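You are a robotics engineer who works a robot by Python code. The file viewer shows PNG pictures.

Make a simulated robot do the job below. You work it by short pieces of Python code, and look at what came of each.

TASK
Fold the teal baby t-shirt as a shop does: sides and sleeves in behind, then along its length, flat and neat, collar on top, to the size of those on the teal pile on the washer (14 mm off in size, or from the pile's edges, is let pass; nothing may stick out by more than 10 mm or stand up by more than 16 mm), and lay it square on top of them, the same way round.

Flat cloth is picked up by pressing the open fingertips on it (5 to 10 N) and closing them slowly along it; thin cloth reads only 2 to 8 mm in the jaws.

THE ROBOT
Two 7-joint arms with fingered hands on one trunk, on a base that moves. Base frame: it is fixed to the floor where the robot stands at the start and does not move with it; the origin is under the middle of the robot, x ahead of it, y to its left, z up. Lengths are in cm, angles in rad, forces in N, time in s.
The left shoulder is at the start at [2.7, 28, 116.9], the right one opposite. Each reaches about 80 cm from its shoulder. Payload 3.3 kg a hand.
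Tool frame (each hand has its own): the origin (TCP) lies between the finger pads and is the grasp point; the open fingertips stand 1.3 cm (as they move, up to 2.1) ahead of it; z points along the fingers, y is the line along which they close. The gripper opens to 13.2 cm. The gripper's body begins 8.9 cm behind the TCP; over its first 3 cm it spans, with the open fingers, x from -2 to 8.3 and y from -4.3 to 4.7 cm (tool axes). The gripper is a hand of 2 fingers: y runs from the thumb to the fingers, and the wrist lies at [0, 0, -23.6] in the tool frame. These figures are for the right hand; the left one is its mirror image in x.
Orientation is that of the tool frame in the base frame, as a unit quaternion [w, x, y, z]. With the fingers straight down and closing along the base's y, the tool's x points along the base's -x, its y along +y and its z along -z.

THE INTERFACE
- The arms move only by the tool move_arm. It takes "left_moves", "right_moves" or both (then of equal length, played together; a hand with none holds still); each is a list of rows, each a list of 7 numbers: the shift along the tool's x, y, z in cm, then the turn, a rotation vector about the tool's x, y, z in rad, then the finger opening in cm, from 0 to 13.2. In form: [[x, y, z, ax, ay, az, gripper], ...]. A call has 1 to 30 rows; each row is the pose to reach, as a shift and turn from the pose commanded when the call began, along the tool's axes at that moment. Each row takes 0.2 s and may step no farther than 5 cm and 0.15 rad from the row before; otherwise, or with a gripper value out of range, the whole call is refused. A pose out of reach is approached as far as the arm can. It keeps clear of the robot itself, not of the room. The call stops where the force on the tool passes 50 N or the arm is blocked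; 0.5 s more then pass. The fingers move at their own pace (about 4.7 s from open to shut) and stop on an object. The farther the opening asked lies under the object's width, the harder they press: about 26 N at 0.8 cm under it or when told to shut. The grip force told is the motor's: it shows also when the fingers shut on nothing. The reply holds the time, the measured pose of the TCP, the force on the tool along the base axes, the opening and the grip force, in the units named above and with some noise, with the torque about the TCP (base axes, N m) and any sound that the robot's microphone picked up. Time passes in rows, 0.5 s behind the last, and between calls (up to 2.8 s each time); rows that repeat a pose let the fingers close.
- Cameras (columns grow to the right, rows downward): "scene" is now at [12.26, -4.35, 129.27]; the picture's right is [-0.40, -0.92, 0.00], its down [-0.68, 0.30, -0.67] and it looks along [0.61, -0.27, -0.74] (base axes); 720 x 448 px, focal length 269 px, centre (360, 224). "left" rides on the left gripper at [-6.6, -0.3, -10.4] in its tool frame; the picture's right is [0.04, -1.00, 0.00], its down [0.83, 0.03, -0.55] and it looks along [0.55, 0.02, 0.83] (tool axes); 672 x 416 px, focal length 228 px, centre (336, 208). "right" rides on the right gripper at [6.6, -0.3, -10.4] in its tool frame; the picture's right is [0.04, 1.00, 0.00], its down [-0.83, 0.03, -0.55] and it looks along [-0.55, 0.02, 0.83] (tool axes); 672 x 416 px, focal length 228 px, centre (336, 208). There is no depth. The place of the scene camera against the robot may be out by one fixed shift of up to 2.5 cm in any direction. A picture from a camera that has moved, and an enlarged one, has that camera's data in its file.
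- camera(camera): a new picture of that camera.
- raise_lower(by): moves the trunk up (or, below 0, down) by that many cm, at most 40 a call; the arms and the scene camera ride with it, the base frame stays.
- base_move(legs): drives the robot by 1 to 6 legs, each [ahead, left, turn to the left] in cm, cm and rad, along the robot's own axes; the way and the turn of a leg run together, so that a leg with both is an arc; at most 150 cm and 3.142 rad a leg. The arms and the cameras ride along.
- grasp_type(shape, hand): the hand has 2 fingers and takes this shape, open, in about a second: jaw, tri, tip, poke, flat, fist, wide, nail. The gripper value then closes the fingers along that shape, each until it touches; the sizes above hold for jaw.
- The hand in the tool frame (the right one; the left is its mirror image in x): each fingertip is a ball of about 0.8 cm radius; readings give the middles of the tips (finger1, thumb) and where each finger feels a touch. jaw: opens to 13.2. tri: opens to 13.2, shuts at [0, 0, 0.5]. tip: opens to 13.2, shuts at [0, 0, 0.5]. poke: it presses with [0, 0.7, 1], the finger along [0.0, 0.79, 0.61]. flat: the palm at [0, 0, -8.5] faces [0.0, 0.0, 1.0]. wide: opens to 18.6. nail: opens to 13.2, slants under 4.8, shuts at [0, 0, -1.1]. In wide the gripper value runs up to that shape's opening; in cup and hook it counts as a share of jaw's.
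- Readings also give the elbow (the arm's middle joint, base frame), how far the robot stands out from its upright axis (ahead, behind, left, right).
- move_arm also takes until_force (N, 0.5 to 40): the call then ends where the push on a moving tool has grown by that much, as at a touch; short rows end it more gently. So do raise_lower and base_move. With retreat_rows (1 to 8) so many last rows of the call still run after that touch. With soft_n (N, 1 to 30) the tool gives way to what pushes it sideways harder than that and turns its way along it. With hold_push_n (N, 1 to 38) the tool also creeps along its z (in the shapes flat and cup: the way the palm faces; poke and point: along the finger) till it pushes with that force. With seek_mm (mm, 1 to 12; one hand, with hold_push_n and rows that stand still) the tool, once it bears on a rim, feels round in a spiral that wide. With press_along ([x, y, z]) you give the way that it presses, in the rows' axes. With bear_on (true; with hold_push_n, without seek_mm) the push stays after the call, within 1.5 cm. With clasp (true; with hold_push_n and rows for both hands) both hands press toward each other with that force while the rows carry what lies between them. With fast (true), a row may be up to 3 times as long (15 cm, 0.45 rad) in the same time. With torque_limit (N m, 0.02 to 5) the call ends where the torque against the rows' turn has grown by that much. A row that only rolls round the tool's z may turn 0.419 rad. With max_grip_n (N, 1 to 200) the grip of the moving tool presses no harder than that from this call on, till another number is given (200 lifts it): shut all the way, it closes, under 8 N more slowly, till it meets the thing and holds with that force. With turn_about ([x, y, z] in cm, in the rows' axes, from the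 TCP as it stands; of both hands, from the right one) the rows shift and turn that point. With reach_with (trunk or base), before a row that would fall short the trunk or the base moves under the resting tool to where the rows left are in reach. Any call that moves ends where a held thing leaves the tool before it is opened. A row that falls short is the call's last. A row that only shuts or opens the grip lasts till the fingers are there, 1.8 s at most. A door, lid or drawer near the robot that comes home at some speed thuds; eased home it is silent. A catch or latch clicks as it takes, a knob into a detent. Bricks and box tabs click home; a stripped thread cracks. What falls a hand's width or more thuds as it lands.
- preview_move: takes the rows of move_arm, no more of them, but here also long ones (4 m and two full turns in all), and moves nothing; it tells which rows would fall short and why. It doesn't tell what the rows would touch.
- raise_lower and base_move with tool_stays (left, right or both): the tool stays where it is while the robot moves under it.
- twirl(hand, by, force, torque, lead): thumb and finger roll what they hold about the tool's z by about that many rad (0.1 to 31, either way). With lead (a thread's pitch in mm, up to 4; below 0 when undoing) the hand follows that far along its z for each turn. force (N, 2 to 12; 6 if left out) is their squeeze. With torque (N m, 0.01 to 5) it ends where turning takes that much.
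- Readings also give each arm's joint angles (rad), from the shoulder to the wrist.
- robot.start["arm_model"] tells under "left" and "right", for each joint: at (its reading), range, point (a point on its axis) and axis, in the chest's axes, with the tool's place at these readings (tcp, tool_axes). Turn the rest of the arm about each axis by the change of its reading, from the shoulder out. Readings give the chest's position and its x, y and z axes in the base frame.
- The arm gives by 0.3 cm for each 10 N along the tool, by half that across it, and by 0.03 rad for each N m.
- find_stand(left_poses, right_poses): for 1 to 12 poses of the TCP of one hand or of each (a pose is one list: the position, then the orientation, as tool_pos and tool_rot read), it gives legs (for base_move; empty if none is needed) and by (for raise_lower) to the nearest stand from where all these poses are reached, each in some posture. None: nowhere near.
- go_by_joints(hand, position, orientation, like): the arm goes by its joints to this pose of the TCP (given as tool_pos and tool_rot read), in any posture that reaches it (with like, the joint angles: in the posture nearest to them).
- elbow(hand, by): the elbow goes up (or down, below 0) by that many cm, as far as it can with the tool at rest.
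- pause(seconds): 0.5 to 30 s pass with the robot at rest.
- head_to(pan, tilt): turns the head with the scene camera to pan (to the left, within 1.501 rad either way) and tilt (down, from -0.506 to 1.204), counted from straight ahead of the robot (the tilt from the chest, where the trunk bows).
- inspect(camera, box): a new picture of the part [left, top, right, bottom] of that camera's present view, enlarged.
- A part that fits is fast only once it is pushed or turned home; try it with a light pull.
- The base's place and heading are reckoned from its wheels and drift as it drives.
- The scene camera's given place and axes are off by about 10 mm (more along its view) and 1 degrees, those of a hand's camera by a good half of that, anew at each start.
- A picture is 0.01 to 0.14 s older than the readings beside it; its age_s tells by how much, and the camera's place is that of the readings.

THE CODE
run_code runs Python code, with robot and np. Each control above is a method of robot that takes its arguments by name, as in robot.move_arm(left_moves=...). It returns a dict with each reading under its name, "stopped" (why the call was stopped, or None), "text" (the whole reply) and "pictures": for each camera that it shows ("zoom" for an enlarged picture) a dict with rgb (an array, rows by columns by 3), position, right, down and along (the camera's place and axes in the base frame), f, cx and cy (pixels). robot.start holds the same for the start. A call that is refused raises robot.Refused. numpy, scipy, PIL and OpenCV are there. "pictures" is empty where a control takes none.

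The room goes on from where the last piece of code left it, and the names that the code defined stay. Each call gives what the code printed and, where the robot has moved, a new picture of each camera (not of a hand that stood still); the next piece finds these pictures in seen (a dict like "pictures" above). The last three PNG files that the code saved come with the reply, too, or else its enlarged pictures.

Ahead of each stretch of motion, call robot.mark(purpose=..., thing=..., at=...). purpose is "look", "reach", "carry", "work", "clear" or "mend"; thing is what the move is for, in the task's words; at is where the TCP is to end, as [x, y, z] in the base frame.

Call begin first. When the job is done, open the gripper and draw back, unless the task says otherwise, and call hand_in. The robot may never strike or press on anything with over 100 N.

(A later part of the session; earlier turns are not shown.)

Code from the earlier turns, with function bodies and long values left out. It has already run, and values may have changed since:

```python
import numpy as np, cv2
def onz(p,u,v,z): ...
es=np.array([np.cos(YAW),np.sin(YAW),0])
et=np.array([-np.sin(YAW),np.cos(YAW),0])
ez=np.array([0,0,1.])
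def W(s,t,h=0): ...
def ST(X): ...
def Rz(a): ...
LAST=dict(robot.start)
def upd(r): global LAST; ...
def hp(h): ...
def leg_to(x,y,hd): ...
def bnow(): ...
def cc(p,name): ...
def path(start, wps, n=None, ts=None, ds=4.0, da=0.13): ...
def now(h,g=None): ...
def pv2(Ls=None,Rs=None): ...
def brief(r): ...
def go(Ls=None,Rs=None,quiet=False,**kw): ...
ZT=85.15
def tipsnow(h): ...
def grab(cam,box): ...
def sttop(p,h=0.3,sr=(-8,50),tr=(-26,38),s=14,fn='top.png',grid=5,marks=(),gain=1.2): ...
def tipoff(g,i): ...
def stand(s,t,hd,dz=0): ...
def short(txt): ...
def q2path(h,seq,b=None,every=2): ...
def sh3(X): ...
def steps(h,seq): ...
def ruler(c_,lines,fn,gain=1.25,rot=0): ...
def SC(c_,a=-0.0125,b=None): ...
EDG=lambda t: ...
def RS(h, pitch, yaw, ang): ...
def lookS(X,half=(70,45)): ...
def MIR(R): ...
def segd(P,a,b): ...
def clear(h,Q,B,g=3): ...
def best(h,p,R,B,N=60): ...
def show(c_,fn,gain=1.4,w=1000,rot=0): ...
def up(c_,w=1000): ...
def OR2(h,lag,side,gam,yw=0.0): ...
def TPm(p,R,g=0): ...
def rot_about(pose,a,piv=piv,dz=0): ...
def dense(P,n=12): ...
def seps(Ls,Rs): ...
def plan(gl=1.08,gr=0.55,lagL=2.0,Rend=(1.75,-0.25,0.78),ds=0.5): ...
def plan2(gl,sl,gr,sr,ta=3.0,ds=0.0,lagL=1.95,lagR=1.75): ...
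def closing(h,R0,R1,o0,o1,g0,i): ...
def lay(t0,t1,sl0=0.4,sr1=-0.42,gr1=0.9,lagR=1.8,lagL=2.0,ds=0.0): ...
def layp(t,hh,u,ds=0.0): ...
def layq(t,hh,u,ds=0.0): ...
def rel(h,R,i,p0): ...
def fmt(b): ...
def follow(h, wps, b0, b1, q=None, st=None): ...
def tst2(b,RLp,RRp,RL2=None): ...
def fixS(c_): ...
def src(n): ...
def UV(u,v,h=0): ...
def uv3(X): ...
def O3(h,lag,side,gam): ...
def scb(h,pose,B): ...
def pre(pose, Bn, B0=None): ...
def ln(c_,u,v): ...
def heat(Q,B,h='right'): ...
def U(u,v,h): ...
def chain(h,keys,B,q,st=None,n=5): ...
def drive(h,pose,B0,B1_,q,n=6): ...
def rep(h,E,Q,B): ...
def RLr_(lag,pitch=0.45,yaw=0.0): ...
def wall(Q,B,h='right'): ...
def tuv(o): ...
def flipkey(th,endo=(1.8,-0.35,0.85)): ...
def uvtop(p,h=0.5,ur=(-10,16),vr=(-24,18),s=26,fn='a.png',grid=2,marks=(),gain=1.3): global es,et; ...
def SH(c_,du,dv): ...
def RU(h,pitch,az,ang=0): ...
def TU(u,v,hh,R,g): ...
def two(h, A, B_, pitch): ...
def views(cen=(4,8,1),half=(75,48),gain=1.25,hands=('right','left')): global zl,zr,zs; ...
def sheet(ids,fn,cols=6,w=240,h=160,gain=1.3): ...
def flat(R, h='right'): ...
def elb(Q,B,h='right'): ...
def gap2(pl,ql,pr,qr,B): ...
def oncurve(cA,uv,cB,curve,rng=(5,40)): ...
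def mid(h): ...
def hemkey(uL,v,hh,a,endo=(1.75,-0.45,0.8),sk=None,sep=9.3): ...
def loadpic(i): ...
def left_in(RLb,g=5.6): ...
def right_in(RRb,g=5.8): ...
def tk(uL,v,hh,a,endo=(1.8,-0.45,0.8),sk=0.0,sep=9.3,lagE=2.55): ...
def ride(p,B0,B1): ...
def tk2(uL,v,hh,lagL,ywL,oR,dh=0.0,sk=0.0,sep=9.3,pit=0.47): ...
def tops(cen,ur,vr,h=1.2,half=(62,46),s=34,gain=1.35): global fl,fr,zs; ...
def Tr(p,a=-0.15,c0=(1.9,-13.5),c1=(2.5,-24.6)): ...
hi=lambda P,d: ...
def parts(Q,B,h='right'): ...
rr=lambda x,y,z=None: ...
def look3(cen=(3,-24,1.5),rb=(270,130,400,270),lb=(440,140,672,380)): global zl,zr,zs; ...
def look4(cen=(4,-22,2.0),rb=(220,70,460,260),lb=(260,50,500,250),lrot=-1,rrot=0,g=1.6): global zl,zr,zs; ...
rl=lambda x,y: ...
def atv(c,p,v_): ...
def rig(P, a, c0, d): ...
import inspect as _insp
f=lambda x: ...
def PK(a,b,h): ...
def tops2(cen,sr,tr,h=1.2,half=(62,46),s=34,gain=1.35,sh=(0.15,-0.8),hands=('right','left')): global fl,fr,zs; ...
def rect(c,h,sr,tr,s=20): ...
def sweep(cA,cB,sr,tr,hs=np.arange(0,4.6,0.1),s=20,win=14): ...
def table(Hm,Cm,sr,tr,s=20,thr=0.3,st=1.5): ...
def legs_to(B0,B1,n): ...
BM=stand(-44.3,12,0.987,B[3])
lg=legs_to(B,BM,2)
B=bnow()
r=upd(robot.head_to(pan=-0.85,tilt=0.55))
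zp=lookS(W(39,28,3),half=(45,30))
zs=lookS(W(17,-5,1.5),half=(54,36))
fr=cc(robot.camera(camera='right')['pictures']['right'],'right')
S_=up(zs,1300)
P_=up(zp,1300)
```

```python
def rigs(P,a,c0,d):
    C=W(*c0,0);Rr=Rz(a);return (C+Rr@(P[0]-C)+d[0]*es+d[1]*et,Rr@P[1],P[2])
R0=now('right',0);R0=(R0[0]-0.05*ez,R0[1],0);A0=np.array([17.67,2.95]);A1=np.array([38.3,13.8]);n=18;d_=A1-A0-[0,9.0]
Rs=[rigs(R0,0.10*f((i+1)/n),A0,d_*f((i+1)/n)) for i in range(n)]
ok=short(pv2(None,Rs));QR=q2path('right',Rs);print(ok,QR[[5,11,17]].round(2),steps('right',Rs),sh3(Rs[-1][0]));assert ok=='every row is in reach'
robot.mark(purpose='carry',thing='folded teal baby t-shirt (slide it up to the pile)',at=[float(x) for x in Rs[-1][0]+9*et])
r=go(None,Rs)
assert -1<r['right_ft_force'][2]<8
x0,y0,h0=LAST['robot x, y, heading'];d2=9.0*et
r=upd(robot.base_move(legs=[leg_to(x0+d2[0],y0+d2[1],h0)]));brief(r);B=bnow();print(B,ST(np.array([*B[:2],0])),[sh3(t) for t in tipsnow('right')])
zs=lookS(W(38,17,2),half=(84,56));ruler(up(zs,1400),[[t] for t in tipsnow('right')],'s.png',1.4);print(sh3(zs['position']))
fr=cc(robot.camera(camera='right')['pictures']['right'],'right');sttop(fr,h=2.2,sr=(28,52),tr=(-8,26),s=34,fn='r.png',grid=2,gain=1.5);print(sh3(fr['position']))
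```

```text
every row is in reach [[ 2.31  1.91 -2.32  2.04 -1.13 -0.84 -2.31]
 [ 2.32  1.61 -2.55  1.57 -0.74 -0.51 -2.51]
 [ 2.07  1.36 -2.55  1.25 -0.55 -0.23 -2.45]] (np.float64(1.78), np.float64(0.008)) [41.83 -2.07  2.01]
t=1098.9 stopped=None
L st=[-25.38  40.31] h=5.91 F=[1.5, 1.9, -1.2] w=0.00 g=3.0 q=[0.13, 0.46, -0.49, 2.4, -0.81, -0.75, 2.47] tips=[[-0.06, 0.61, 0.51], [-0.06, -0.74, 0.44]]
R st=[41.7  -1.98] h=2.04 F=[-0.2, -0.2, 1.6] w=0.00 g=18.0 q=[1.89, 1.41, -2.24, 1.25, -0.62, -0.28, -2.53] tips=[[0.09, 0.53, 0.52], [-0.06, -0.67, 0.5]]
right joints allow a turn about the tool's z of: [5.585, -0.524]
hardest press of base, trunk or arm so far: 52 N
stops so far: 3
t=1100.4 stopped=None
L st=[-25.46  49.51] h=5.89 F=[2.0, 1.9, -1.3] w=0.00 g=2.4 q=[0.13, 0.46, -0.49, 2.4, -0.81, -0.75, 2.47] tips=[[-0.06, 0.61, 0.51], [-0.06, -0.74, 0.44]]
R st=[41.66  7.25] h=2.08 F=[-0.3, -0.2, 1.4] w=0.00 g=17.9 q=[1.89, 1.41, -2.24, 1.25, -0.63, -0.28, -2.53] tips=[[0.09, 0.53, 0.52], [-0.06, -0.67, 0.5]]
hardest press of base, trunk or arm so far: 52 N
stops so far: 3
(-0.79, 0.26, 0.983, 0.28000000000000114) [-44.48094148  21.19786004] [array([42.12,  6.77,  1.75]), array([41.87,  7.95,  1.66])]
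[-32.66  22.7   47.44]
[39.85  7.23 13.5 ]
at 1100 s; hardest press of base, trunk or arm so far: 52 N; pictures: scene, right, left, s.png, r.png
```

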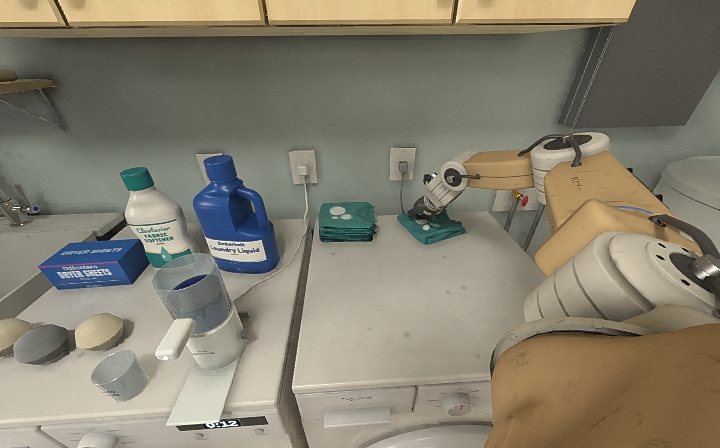

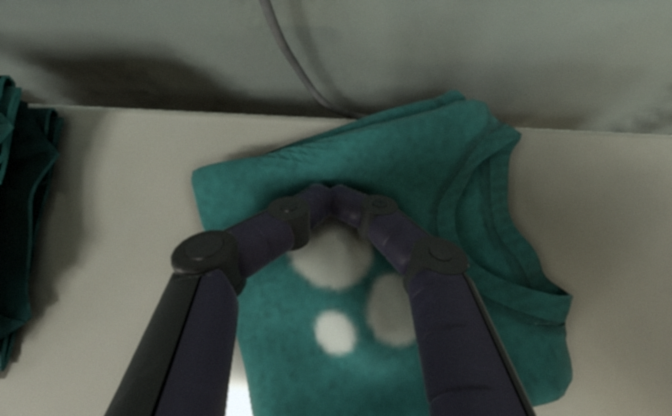

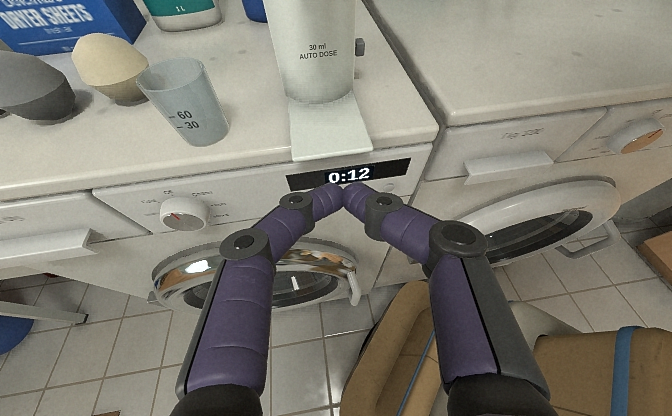

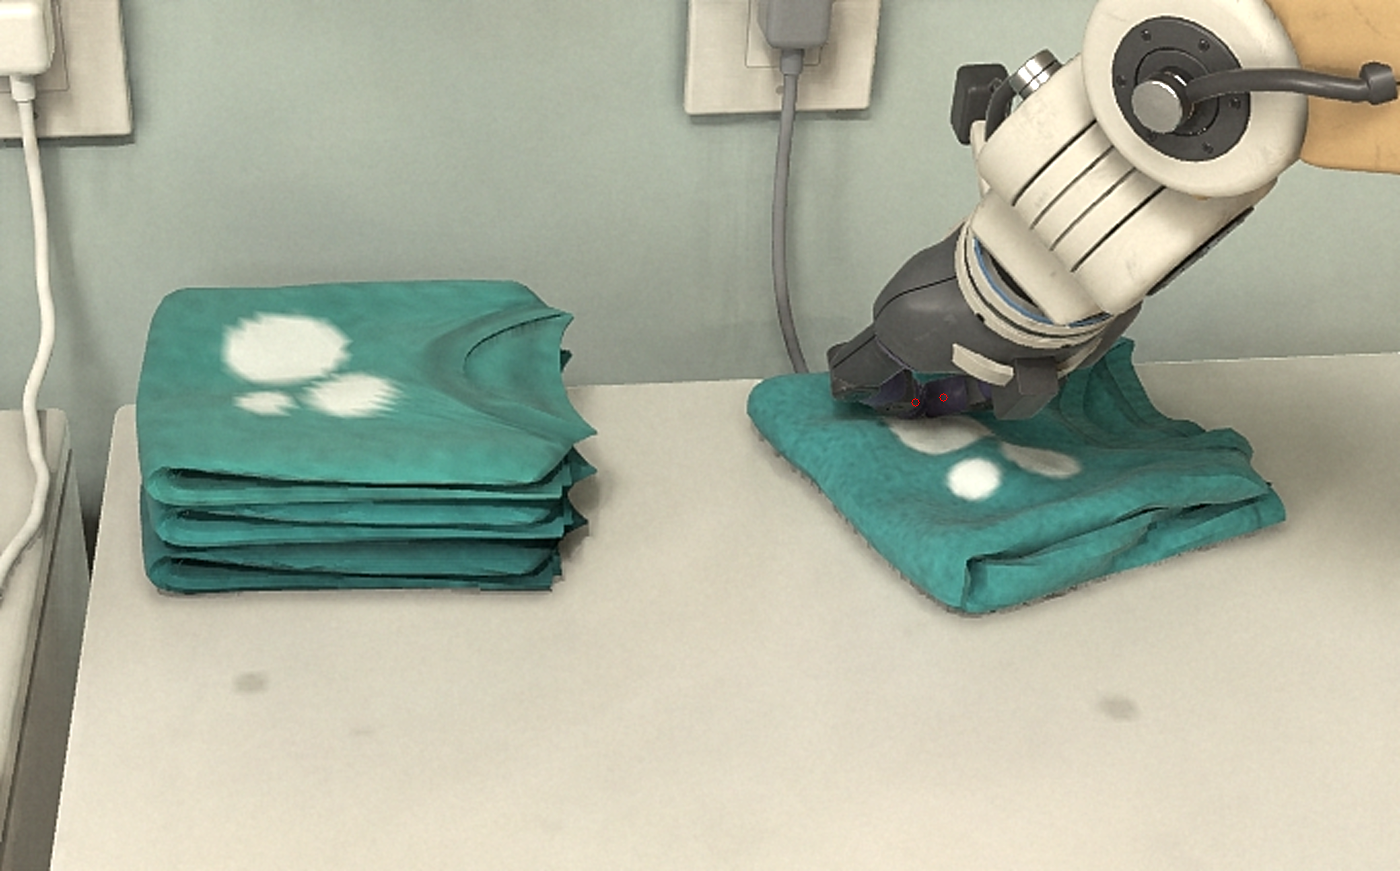

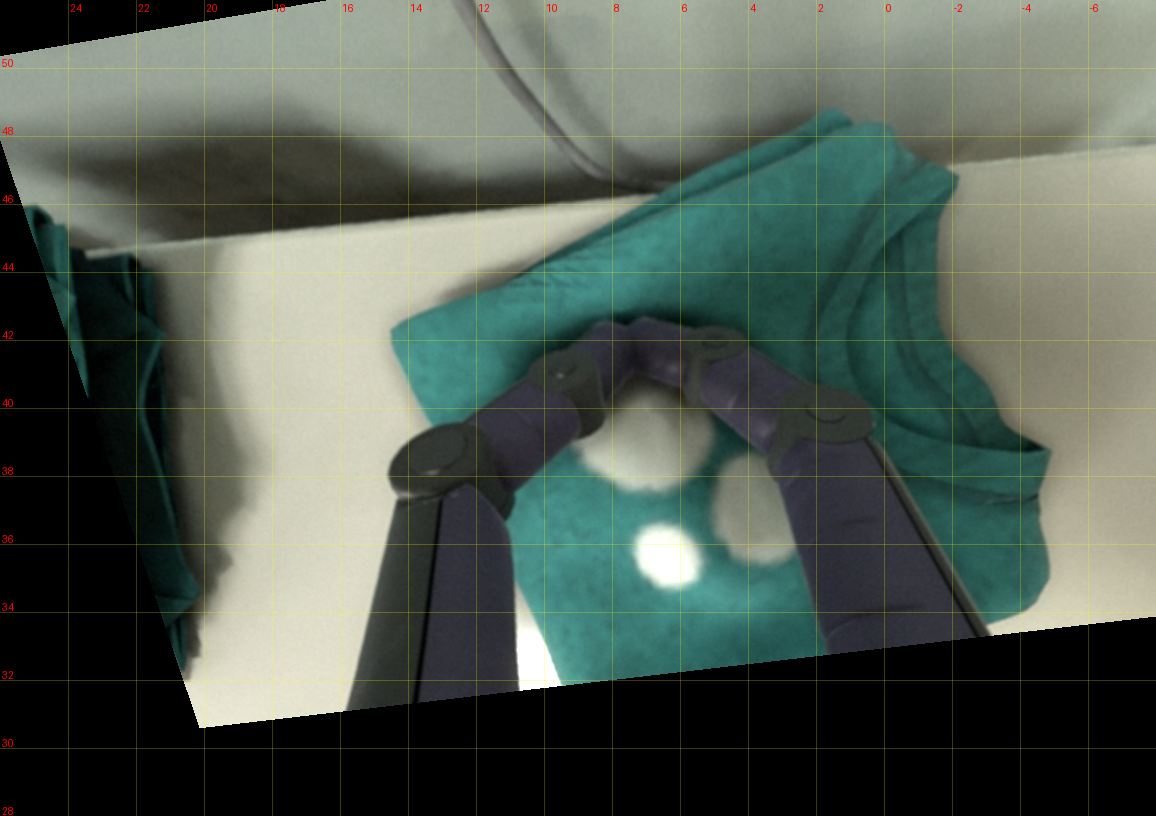

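```python
R0=now('right',0);n=10;c_=ST(R0[0])
Rs=[rigs(R0,-0.15*f((i+1)/n),c_,np.array([-0.3,-7.0])*f((i+1)/n)) for i in range(n)]
ok=short(pv2(None,Rs));print(ok,q2path('right',Rs)[-1].round(2));assert ok=='every row is in reach'
robot.mark(purpose='mend',thing='folded teal baby t-shirt (swing it straight)',at=[float(x) for x in Rs[-1][0]])
r=go(None,Rs);print([sh3(t) for t in tipsnow('right')])
def look5(cen=(38,14,2),half=(84,56),sr=(28,52),tr=(-14,20),h=2.2,g=1.5):
    global zs,fr,S_
    zs=lookS(W(*cen),half=half);S_=up(zs,1400);ruler(S_,[[t] for t in tipsnow('right')],'s.png',1.4)
    fr=cc(robot.camera(camera='right')['pictures']['right'],'right');sttop(fr,h=h,sr=sr,tr=tr,s=34,fn='r.png',grid=2,gain=g);print(sh3(fr['position']))
look5()
```

```text
every row is in reach [ 1.9   1.5  -2.24  1.21 -0.65 -0.3  -2.52]
t=1102.7 stopped=None
L st=[-25.47  49.42] h=5.91 F=[2.1, 1.9, -1.2] w=0.04 g=3.3 q=[0.13, 0.46, -0.48, 2.4, -0.81, -0.75, 2.47] tips=[[-0.06, 0.61, 0.51], [-0.06, -0.74, 0.44]]
R st=[41.33  0.17] h=2.07 F=[-0.3, 0.5, 1.2] w=0.00 g=18.3 q=[1.91, 1.52, -2.2, 1.24, -0.69, -0.34, -2.54] tips=[[0.09, 0.53, 0.52], [-0.06, -0.67, 0.5]]
right joints allow a turn about the tool's z of: [5.411, -0.524]
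hardest press of base, trunk or arm so far: 52 N
stops so far: 3
[array([41.72, -0.38,  1.74]), array([41.65,  0.82,  1.65])]
[39.55  0.42 13.47]
at 1103 s; hardest press of base, trunk or arm so far: 52 N; pictures: scene, right, s.png, r.png
```

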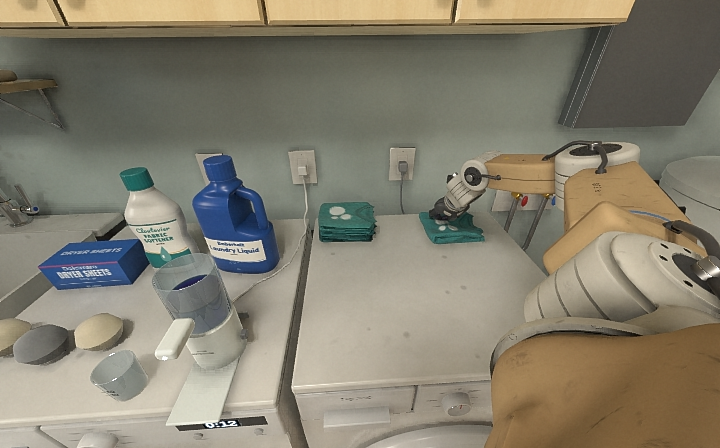

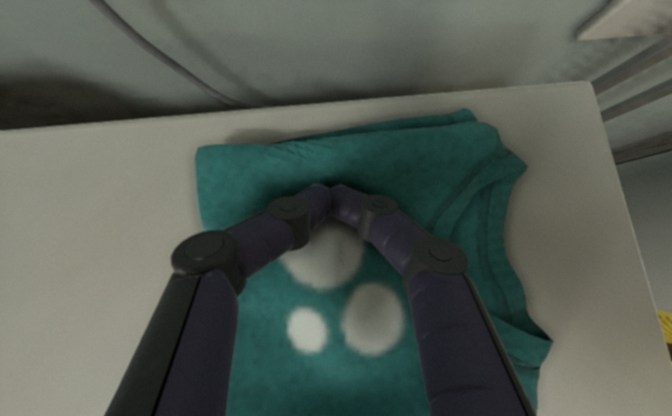

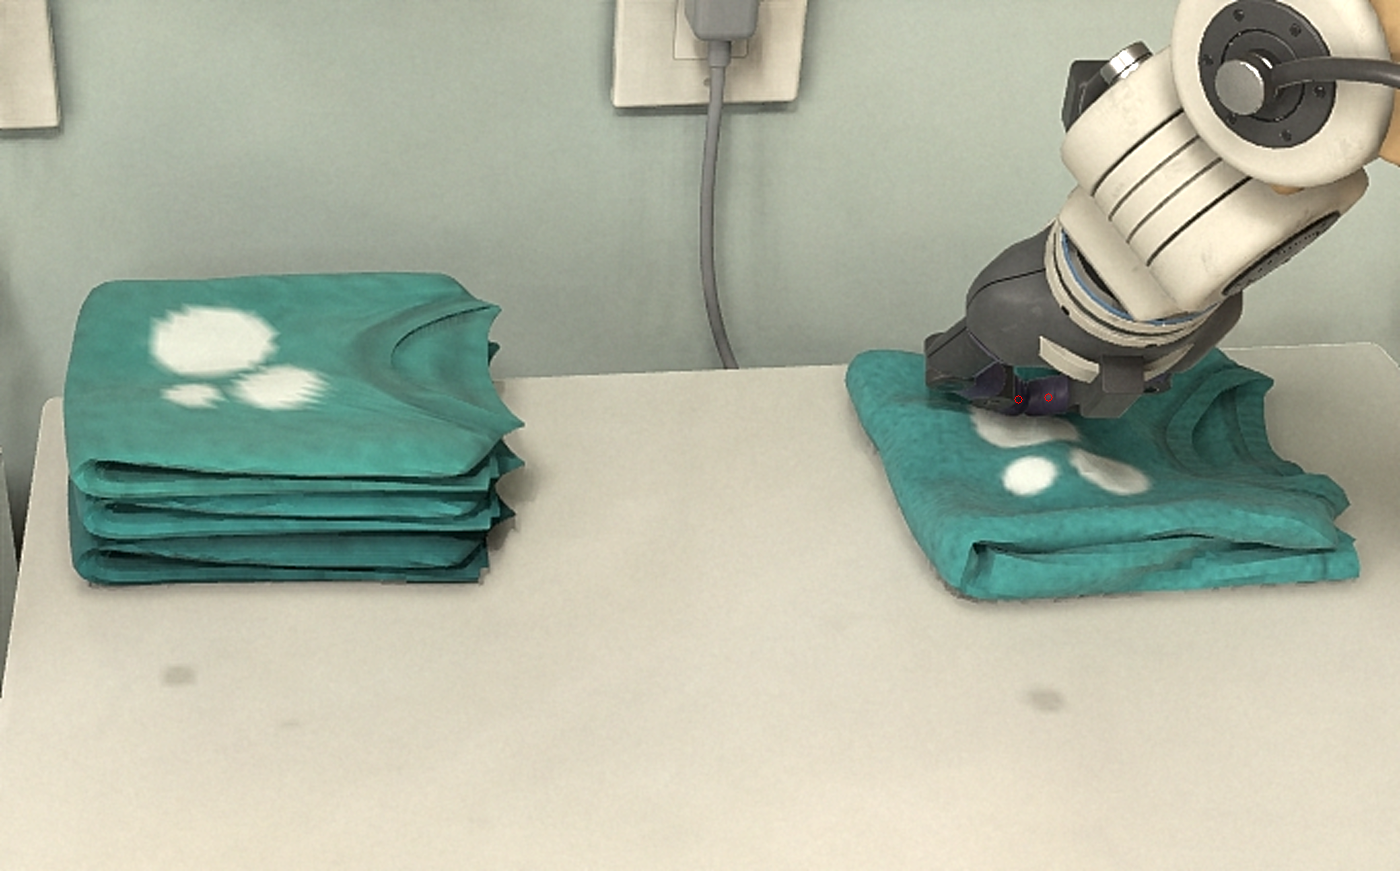

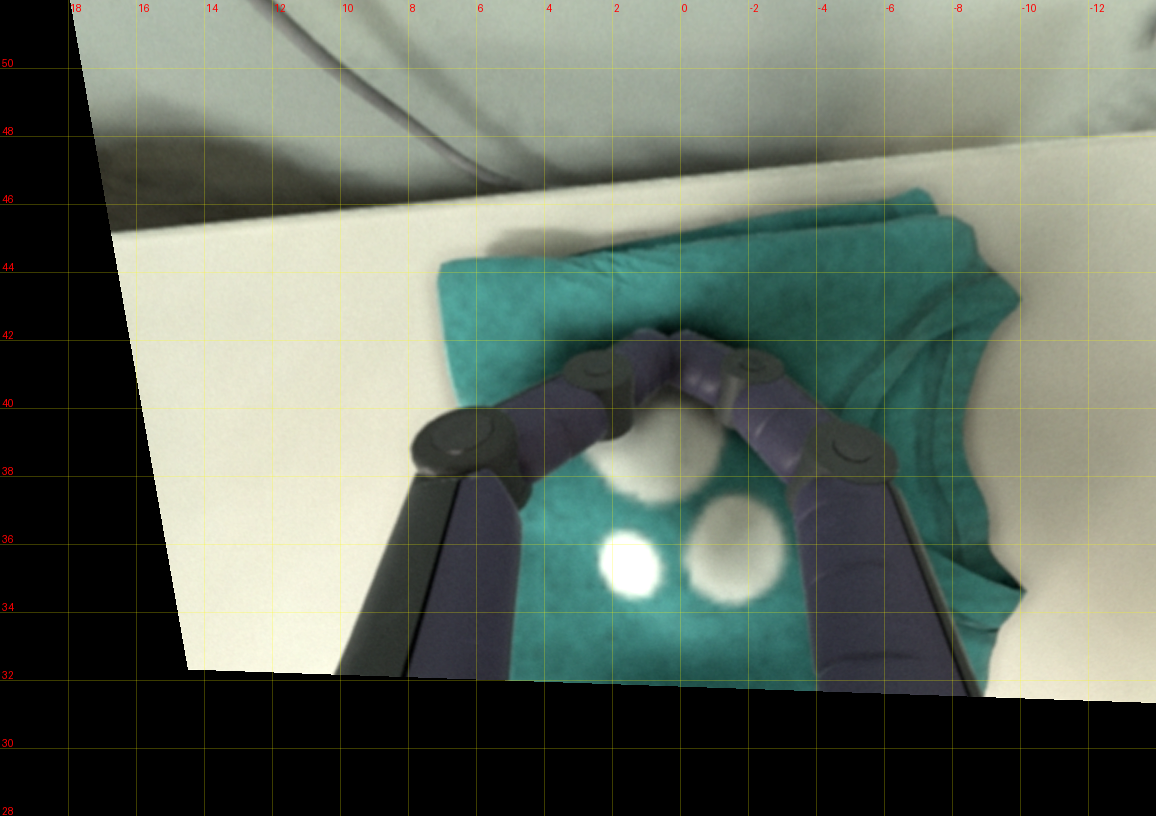

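```python
zn=up(lookS(W(37,-1,1.5),half=(42,28)),1300);ruler(zn,[[t] for t in tipsnow('right')],'s.png',1.5)
print('small paw',[sh3(onz(S_,1030,475,ZT+h_)) for h_ in (1.9,2.1)],'hand cam (35.37,1.5)')
for nm,uv,h_ in [('hemN',(1358,577),0.1),('nearmid',(1180,590),0.1),('near',(1040,598),0.1),('foldN',(962,593),0.3),('pile botN fold',(95,583),0.05),('pile botN hem',(478,581),0.05),('neckN',(524,425),5.3),('neckF',(502,308),5.3),('shN',(455,477),4.9),('shF',(450,274),5.3),('foldF',(100,283),5.5),('foldN',(68,478),4.6)]:
    print(nm,sh3(onz(S_,*uv,ZT+h_)))
zr=up(grab('right',[180,80,560,260]),1400);ruler(zr,[],'r.png',1.8)
```

```text
small paw [array([35.66,  1.62,  1.9 ]), array([35.36,  1.71,  2.1 ])] hand cam (35.37,1.5)
hemN [31.78 -9.96  0.1 ]
nearmid [30.79 -3.15  0.1 ]
near [30.15  2.12  0.1 ]
foldN [30.12  5.01  0.3 ]
pile botN fold [30.19 37.42  0.05]
pile botN hem [30.71 22.93  0.05]
neckN [33.47 21.28  5.3 ]
neckF [42.38 22.12  5.3 ]
shN [30.51 23.8   4.9 ]
shF [45.27 24.32  5.3 ]
foldF [43.82 38.97  5.5 ]
foldN [30.54 38.06  4.6 ]
at 1103 s; hardest press of base, trunk or arm so far: 52 N; pictures: s.png, r.png
```

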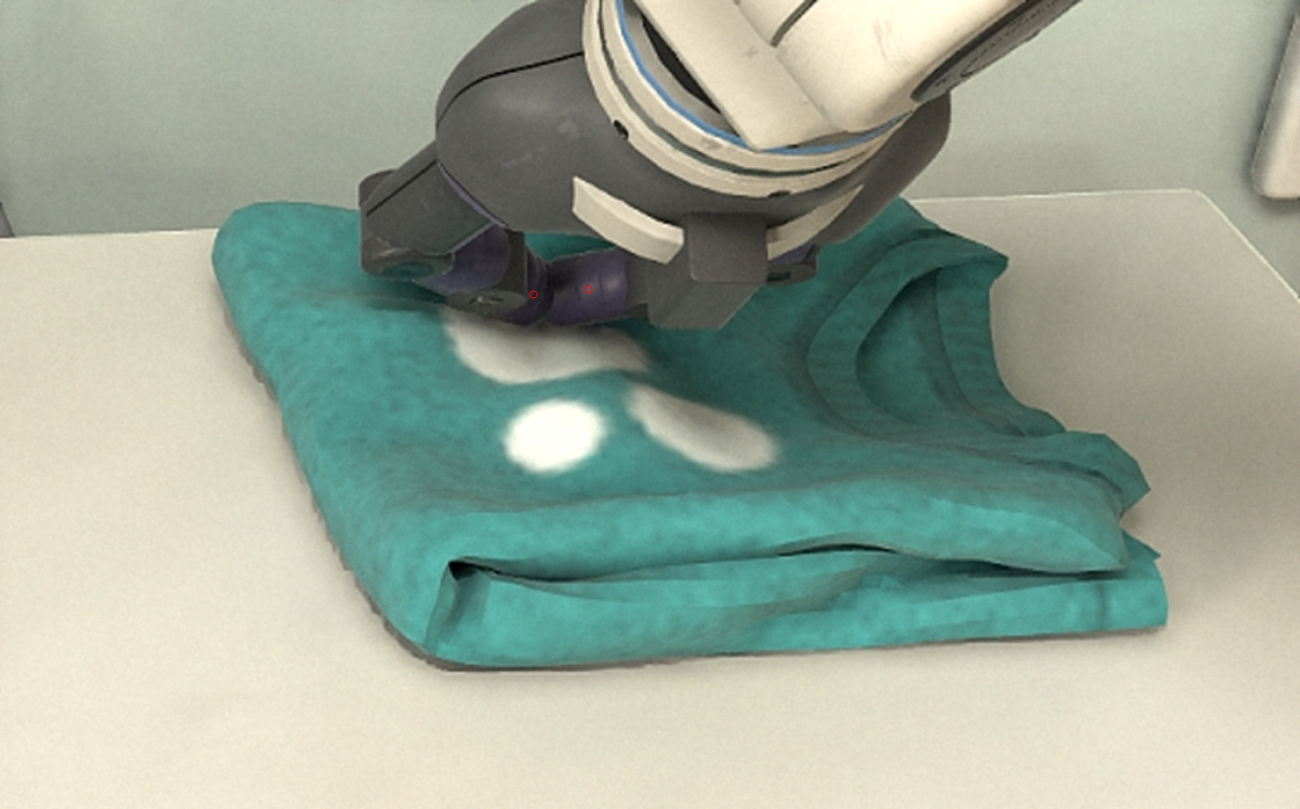

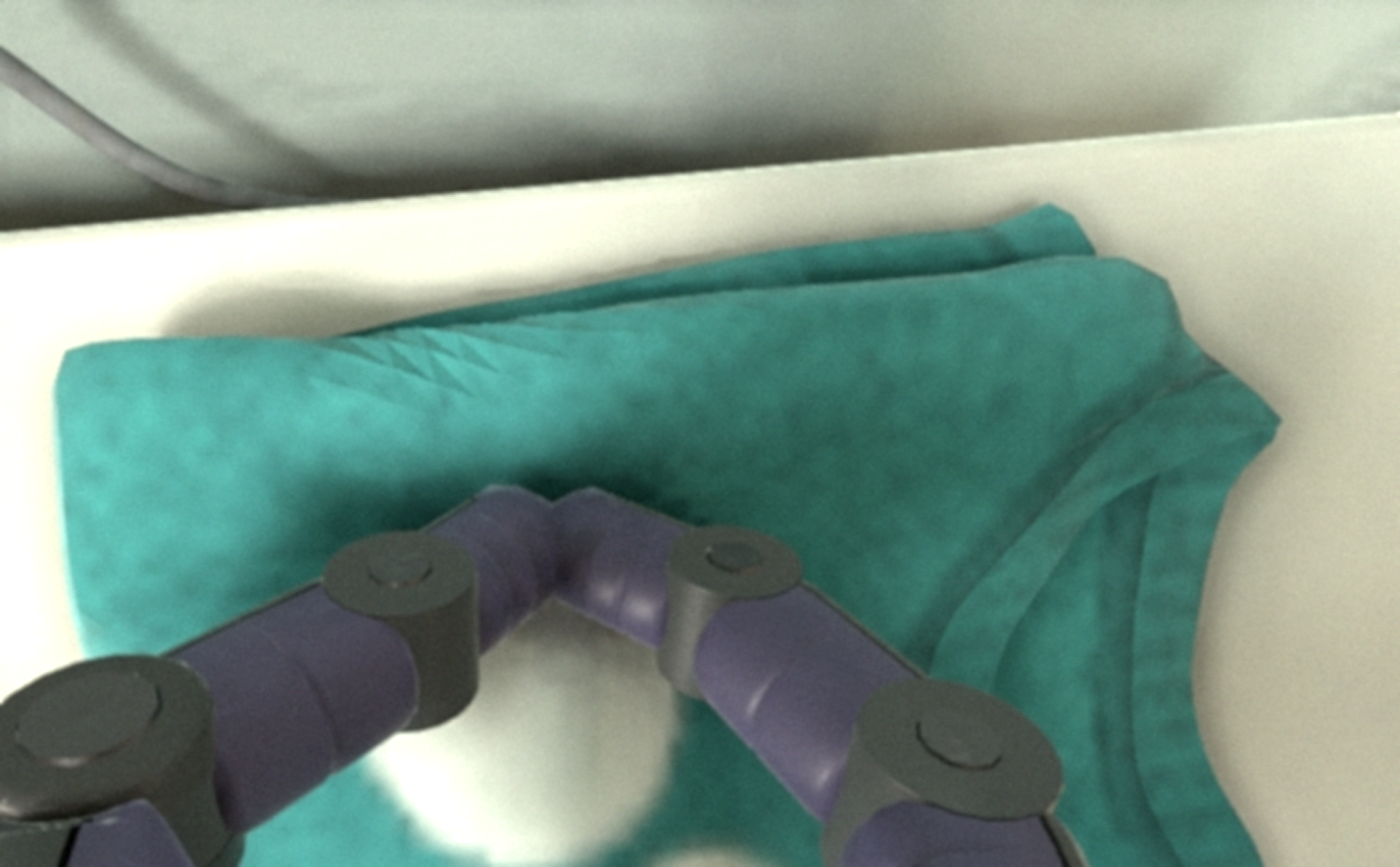

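```python
def twos(A,B_,pitch):
    # finger ball at A (toward -t), thumb ball at B_ (toward +t), camera on top; work frame
    A=np.array(A,float);B_=np.array(B_,float);d=B_-A;L=np.linalg.norm(d);az=np.arctan2(d[1],d[0])-np.pi/2
    l=(W(*B_)-W(*A))/L;z0=RS('right',pitch,az,0)[:,2];z=z0-l*(z0@l);z/=np.linalg.norm(z);x=np.cross(z,l);R=np.c_[x,np.cross(z,x),z]
    return (W(*(A+B_)/2)-0.48*z,R,float(L-1.65))
YP=0.13;ax=np.array([-np.sin(YP),np.cos(YP),0]);AP=np.array([37.4,6.1,0])
P1=twos(AP-2.1*ax+[0,0,4.0],AP+1.75*ax+[0,0,3.45],0.85)
R0=now('right',0);Rs=path(R0,[(R0[0]+2.6*ez-0.3*es+0.3*et,R0[1],1.3),P1],n=8,ts=[3,8]);Rs=[(p,R,0 if i<1 else max(1.3,g_)) for i,(p,R,g_) in enumerate(Rs)]
ok=short(pv2(None,Rs));print(ok,q2path('right',Rs)[-1].round(2),P1[2],[sh3(P1[0]+P1[1]@tipoff(P1[2],i)) for i in (0,1)]);assert ok=='every row is in reach'
robot.mark(purpose='reach',thing='folded teal baby t-shirt (middle of the fold)',at=[float(x) for x in P1[0]-2.5*ez])
r=go(None,Rs);print([sh3(t) for t in tipsnow('right')])
look5(cen=(37,1,2),half=(48,32),sr=(26,50),tr=(-14,14),h=1.2)
```

```text
every row is in reach [ 1.97  1.53 -2.16  1.52 -0.85 -0.53 -2.58] 2.239087296526012 [array([37.66,  4.09,  3.99]), array([37.17,  7.86,  3.45])]
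t=1104.7 stopped=None
L st=[-25.46  49.42] h=5.91 F=[2.1, 1.9, -1.1] w=0.04 g=3.3 q=[0.13, 0.46, -0.49, 2.4, -0.81, -0.75, 2.47] tips=[[-0.06, 0.61, 0.51], [-0.06, -0.74, 0.44]]
R st=[37.06  5.91] h=4.09 F=[0.0, -0.1, 0.5] w=2.24 g=0.1 q=[1.94, 1.55, -2.1, 1.55, -0.88, -0.56, -2.57] tips=[[-0.02, 1.81, 0.46], [-0.03, -1.99, 0.52]]
right joints allow a turn about the tool's z of: [5.585, -0.349]
hardest press of base, trunk or arm so far: 52 N
stops so far: 3
[array([37.58,  4.12,  3.98]), array([37.14,  7.85,  3.42])]
[35.    7.36 15.36]
at 1105 s; hardest press of base, trunk or arm so far: 52 N; pictures: scene, right, s.png, r.png
```

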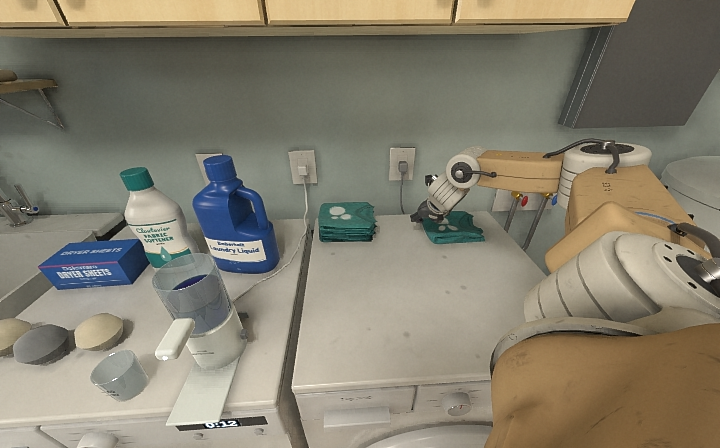

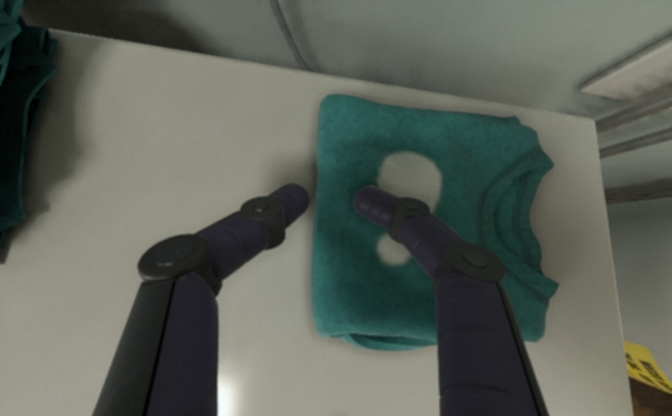

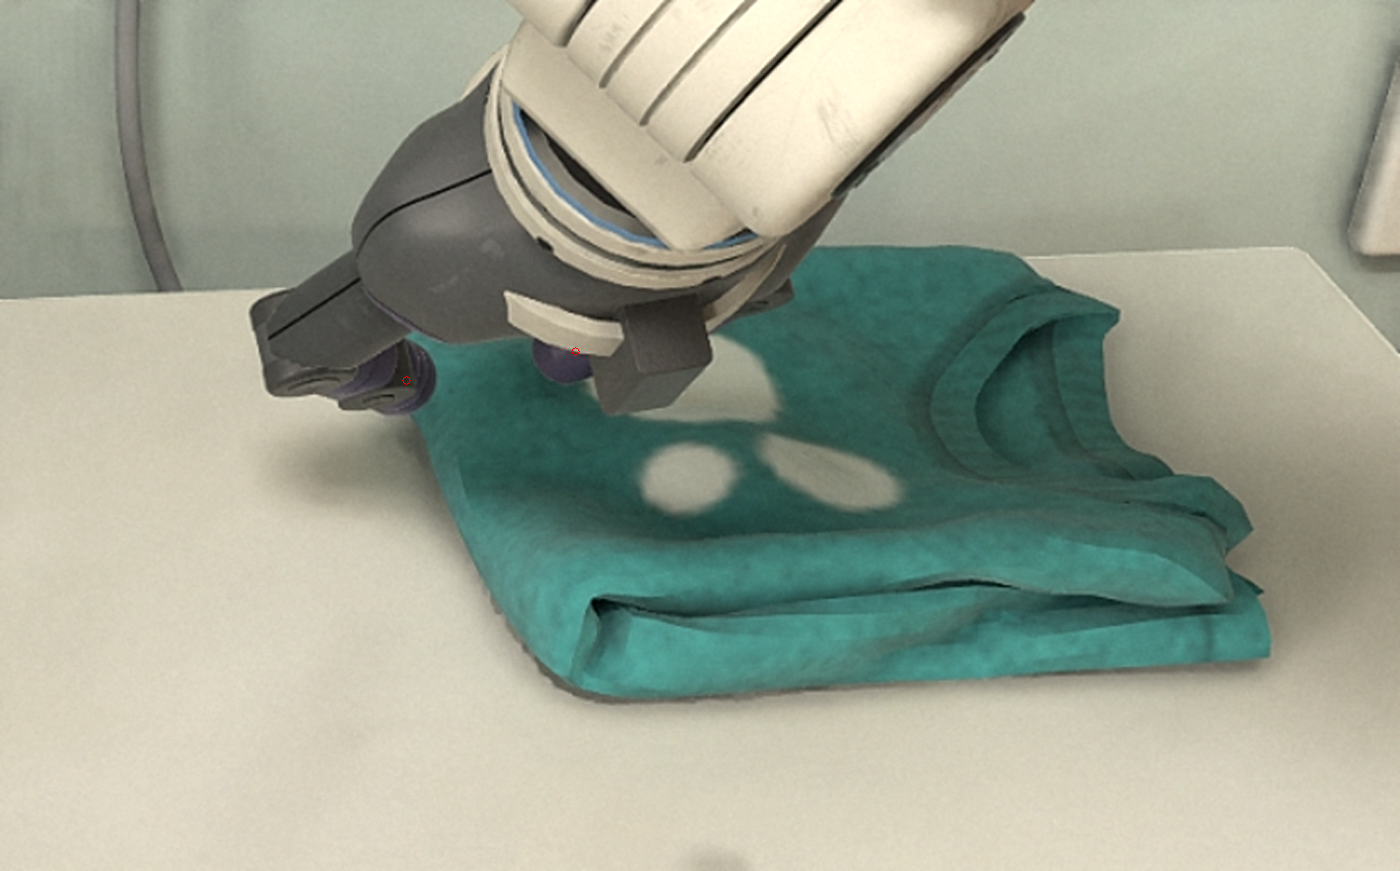

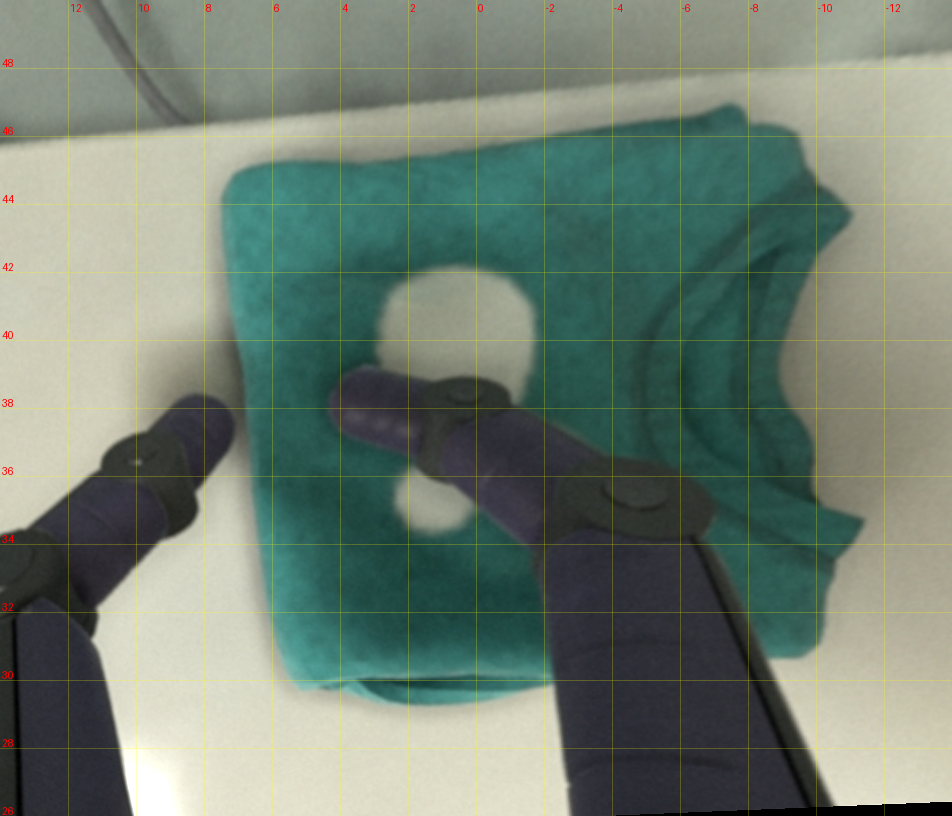

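```python
AP=np.array([37.45,6.7,0]);P2=twos(AP-2.15*ax+[0,0,1.52],AP+1.7*ax+[0,0,0.95],0.85);P2=(P2[0],P2[1],P1[2])
R0=now('right',P1[2]);Rs=path(R0,[(P2[0]+1.5*ez,P2[1],P2[2]),P2],n=5,ts=[1.6,5])
r=go(None,Rs);print([sh3(t) for t in tipsnow('right')])
zr=up(grab('right',[220,70,500,380]),900);ruler(zr,[],'r.png',1.9)
zn=up(lookS(W(37,3,1.5),half=(36,24)),1200);ruler(zn,[],'s.png',1.6)
```

```text
t=1106.0 stopped=None
L st=[-25.47  49.41] h=5.91 F=[2.1, 2.1, -1.2] w=0.04 g=3.2 q=[0.13, 0.46, -0.49, 2.4, -0.81, -0.75, 2.47] tips=[[-0.06, 0.61, 0.51], [-0.06, -0.74, 0.44]]
R st=[37.18  6.53] h=1.65 F=[-0.3, 0.1, 0.9] w=2.24 g=0.0 q=[1.86, 1.5, -2.14, 1.52, -0.78, -0.55, -2.54] tips=[[-0.02, 1.81, 0.46], [-0.03, -1.99, 0.52]]
right joints allow a turn about the tool's z of: [5.585, -0.524]
hardest press of base, trunk or arm so far: 52 N
stops so far: 3
[array([37.71,  4.74,  1.56]), array([37.25,  8.47,  0.96])]
at 1106 s; hardest press of base, trunk or arm so far: 52 N; pictures: scene, right, r.png, s.png
```

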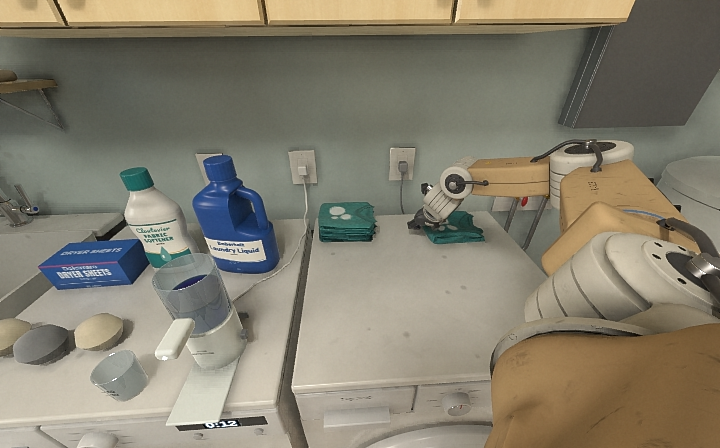

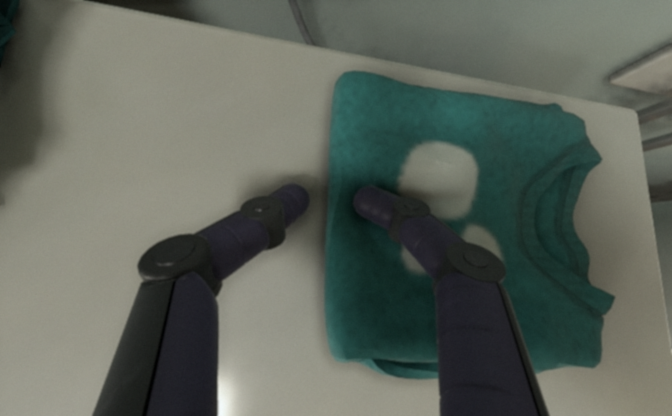

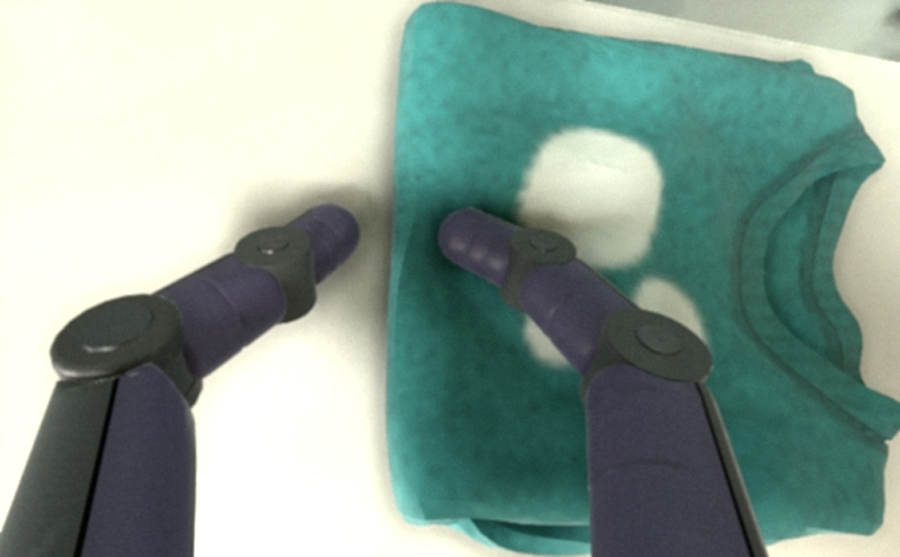

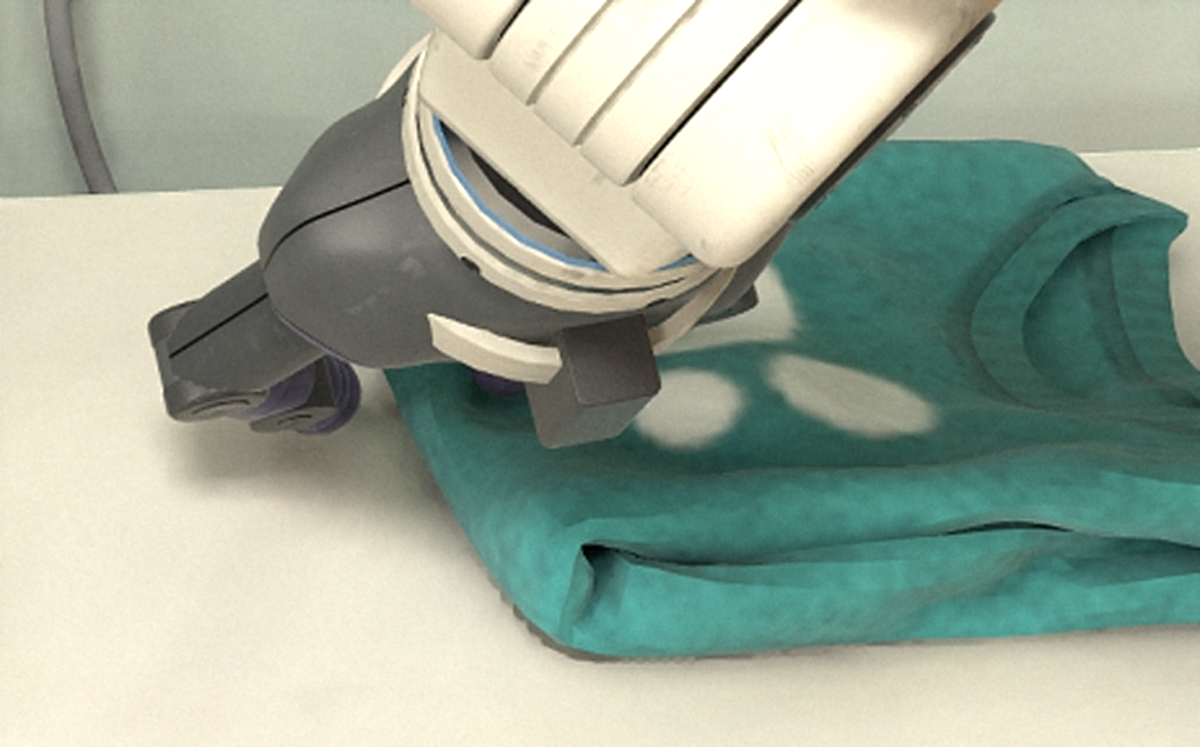

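```python
R0=now('right');Rs=[(R0[0]+dh*ez,R0[1],g_) for dh,g_ in [(-0.1,1.8),(-0.15,1.3),(-0.1,0),(0.0,0),(0.05,0),(0.1,0),(0.1,0)]]
r=go(None,Rs,max_grip_n=20);print([sh3(t) for t in tipsnow('right')])
zr=up(grab('right',[220,70,500,380]),900);ruler(zr,[],'r.png',1.9)
zq=up(grab('right',[285,160,385,240]),900);ruler(zq,[],'a.png',2.2)
zn=up(lookS(W(37,3,1.5),half=(36,24)),1200);ruler(zn,[],'s.png',1.6)
```

```text
t=1108.8 stopped=None
L st=[-25.46  49.41] h=5.91 F=[2.3, 2.0, -1.1] w=0.04 g=3.1 q=[0.13, 0.46, -0.49, 2.4, -0.81, -0.75, 2.47] tips=[[-0.06, 0.61, 0.51], [-0.06, -0.74, 0.44]]
R st=[37.21  6.49] h=1.68 F=[-0.3, 0.0, 0.7] w=0.00 g=19.4 q=[1.86, 1.5, -2.14, 1.52, -0.78, -0.55, -2.55] tips=[[-0.05, 0.64, 0.77], [-0.07, -0.41, 0.5]]
right joints allow a turn about the tool's z of: [5.585, -0.524]
hardest press of base, trunk or arm so far: 52 N
stops so far: 3
[array([37.77,  5.84,  1.17]), array([37.44,  6.87,  1.2 ])]
at 1109 s; hardest press of base, trunk or arm so far: 52 N; pictures: scene, right, r.png, a.png, s.png
```

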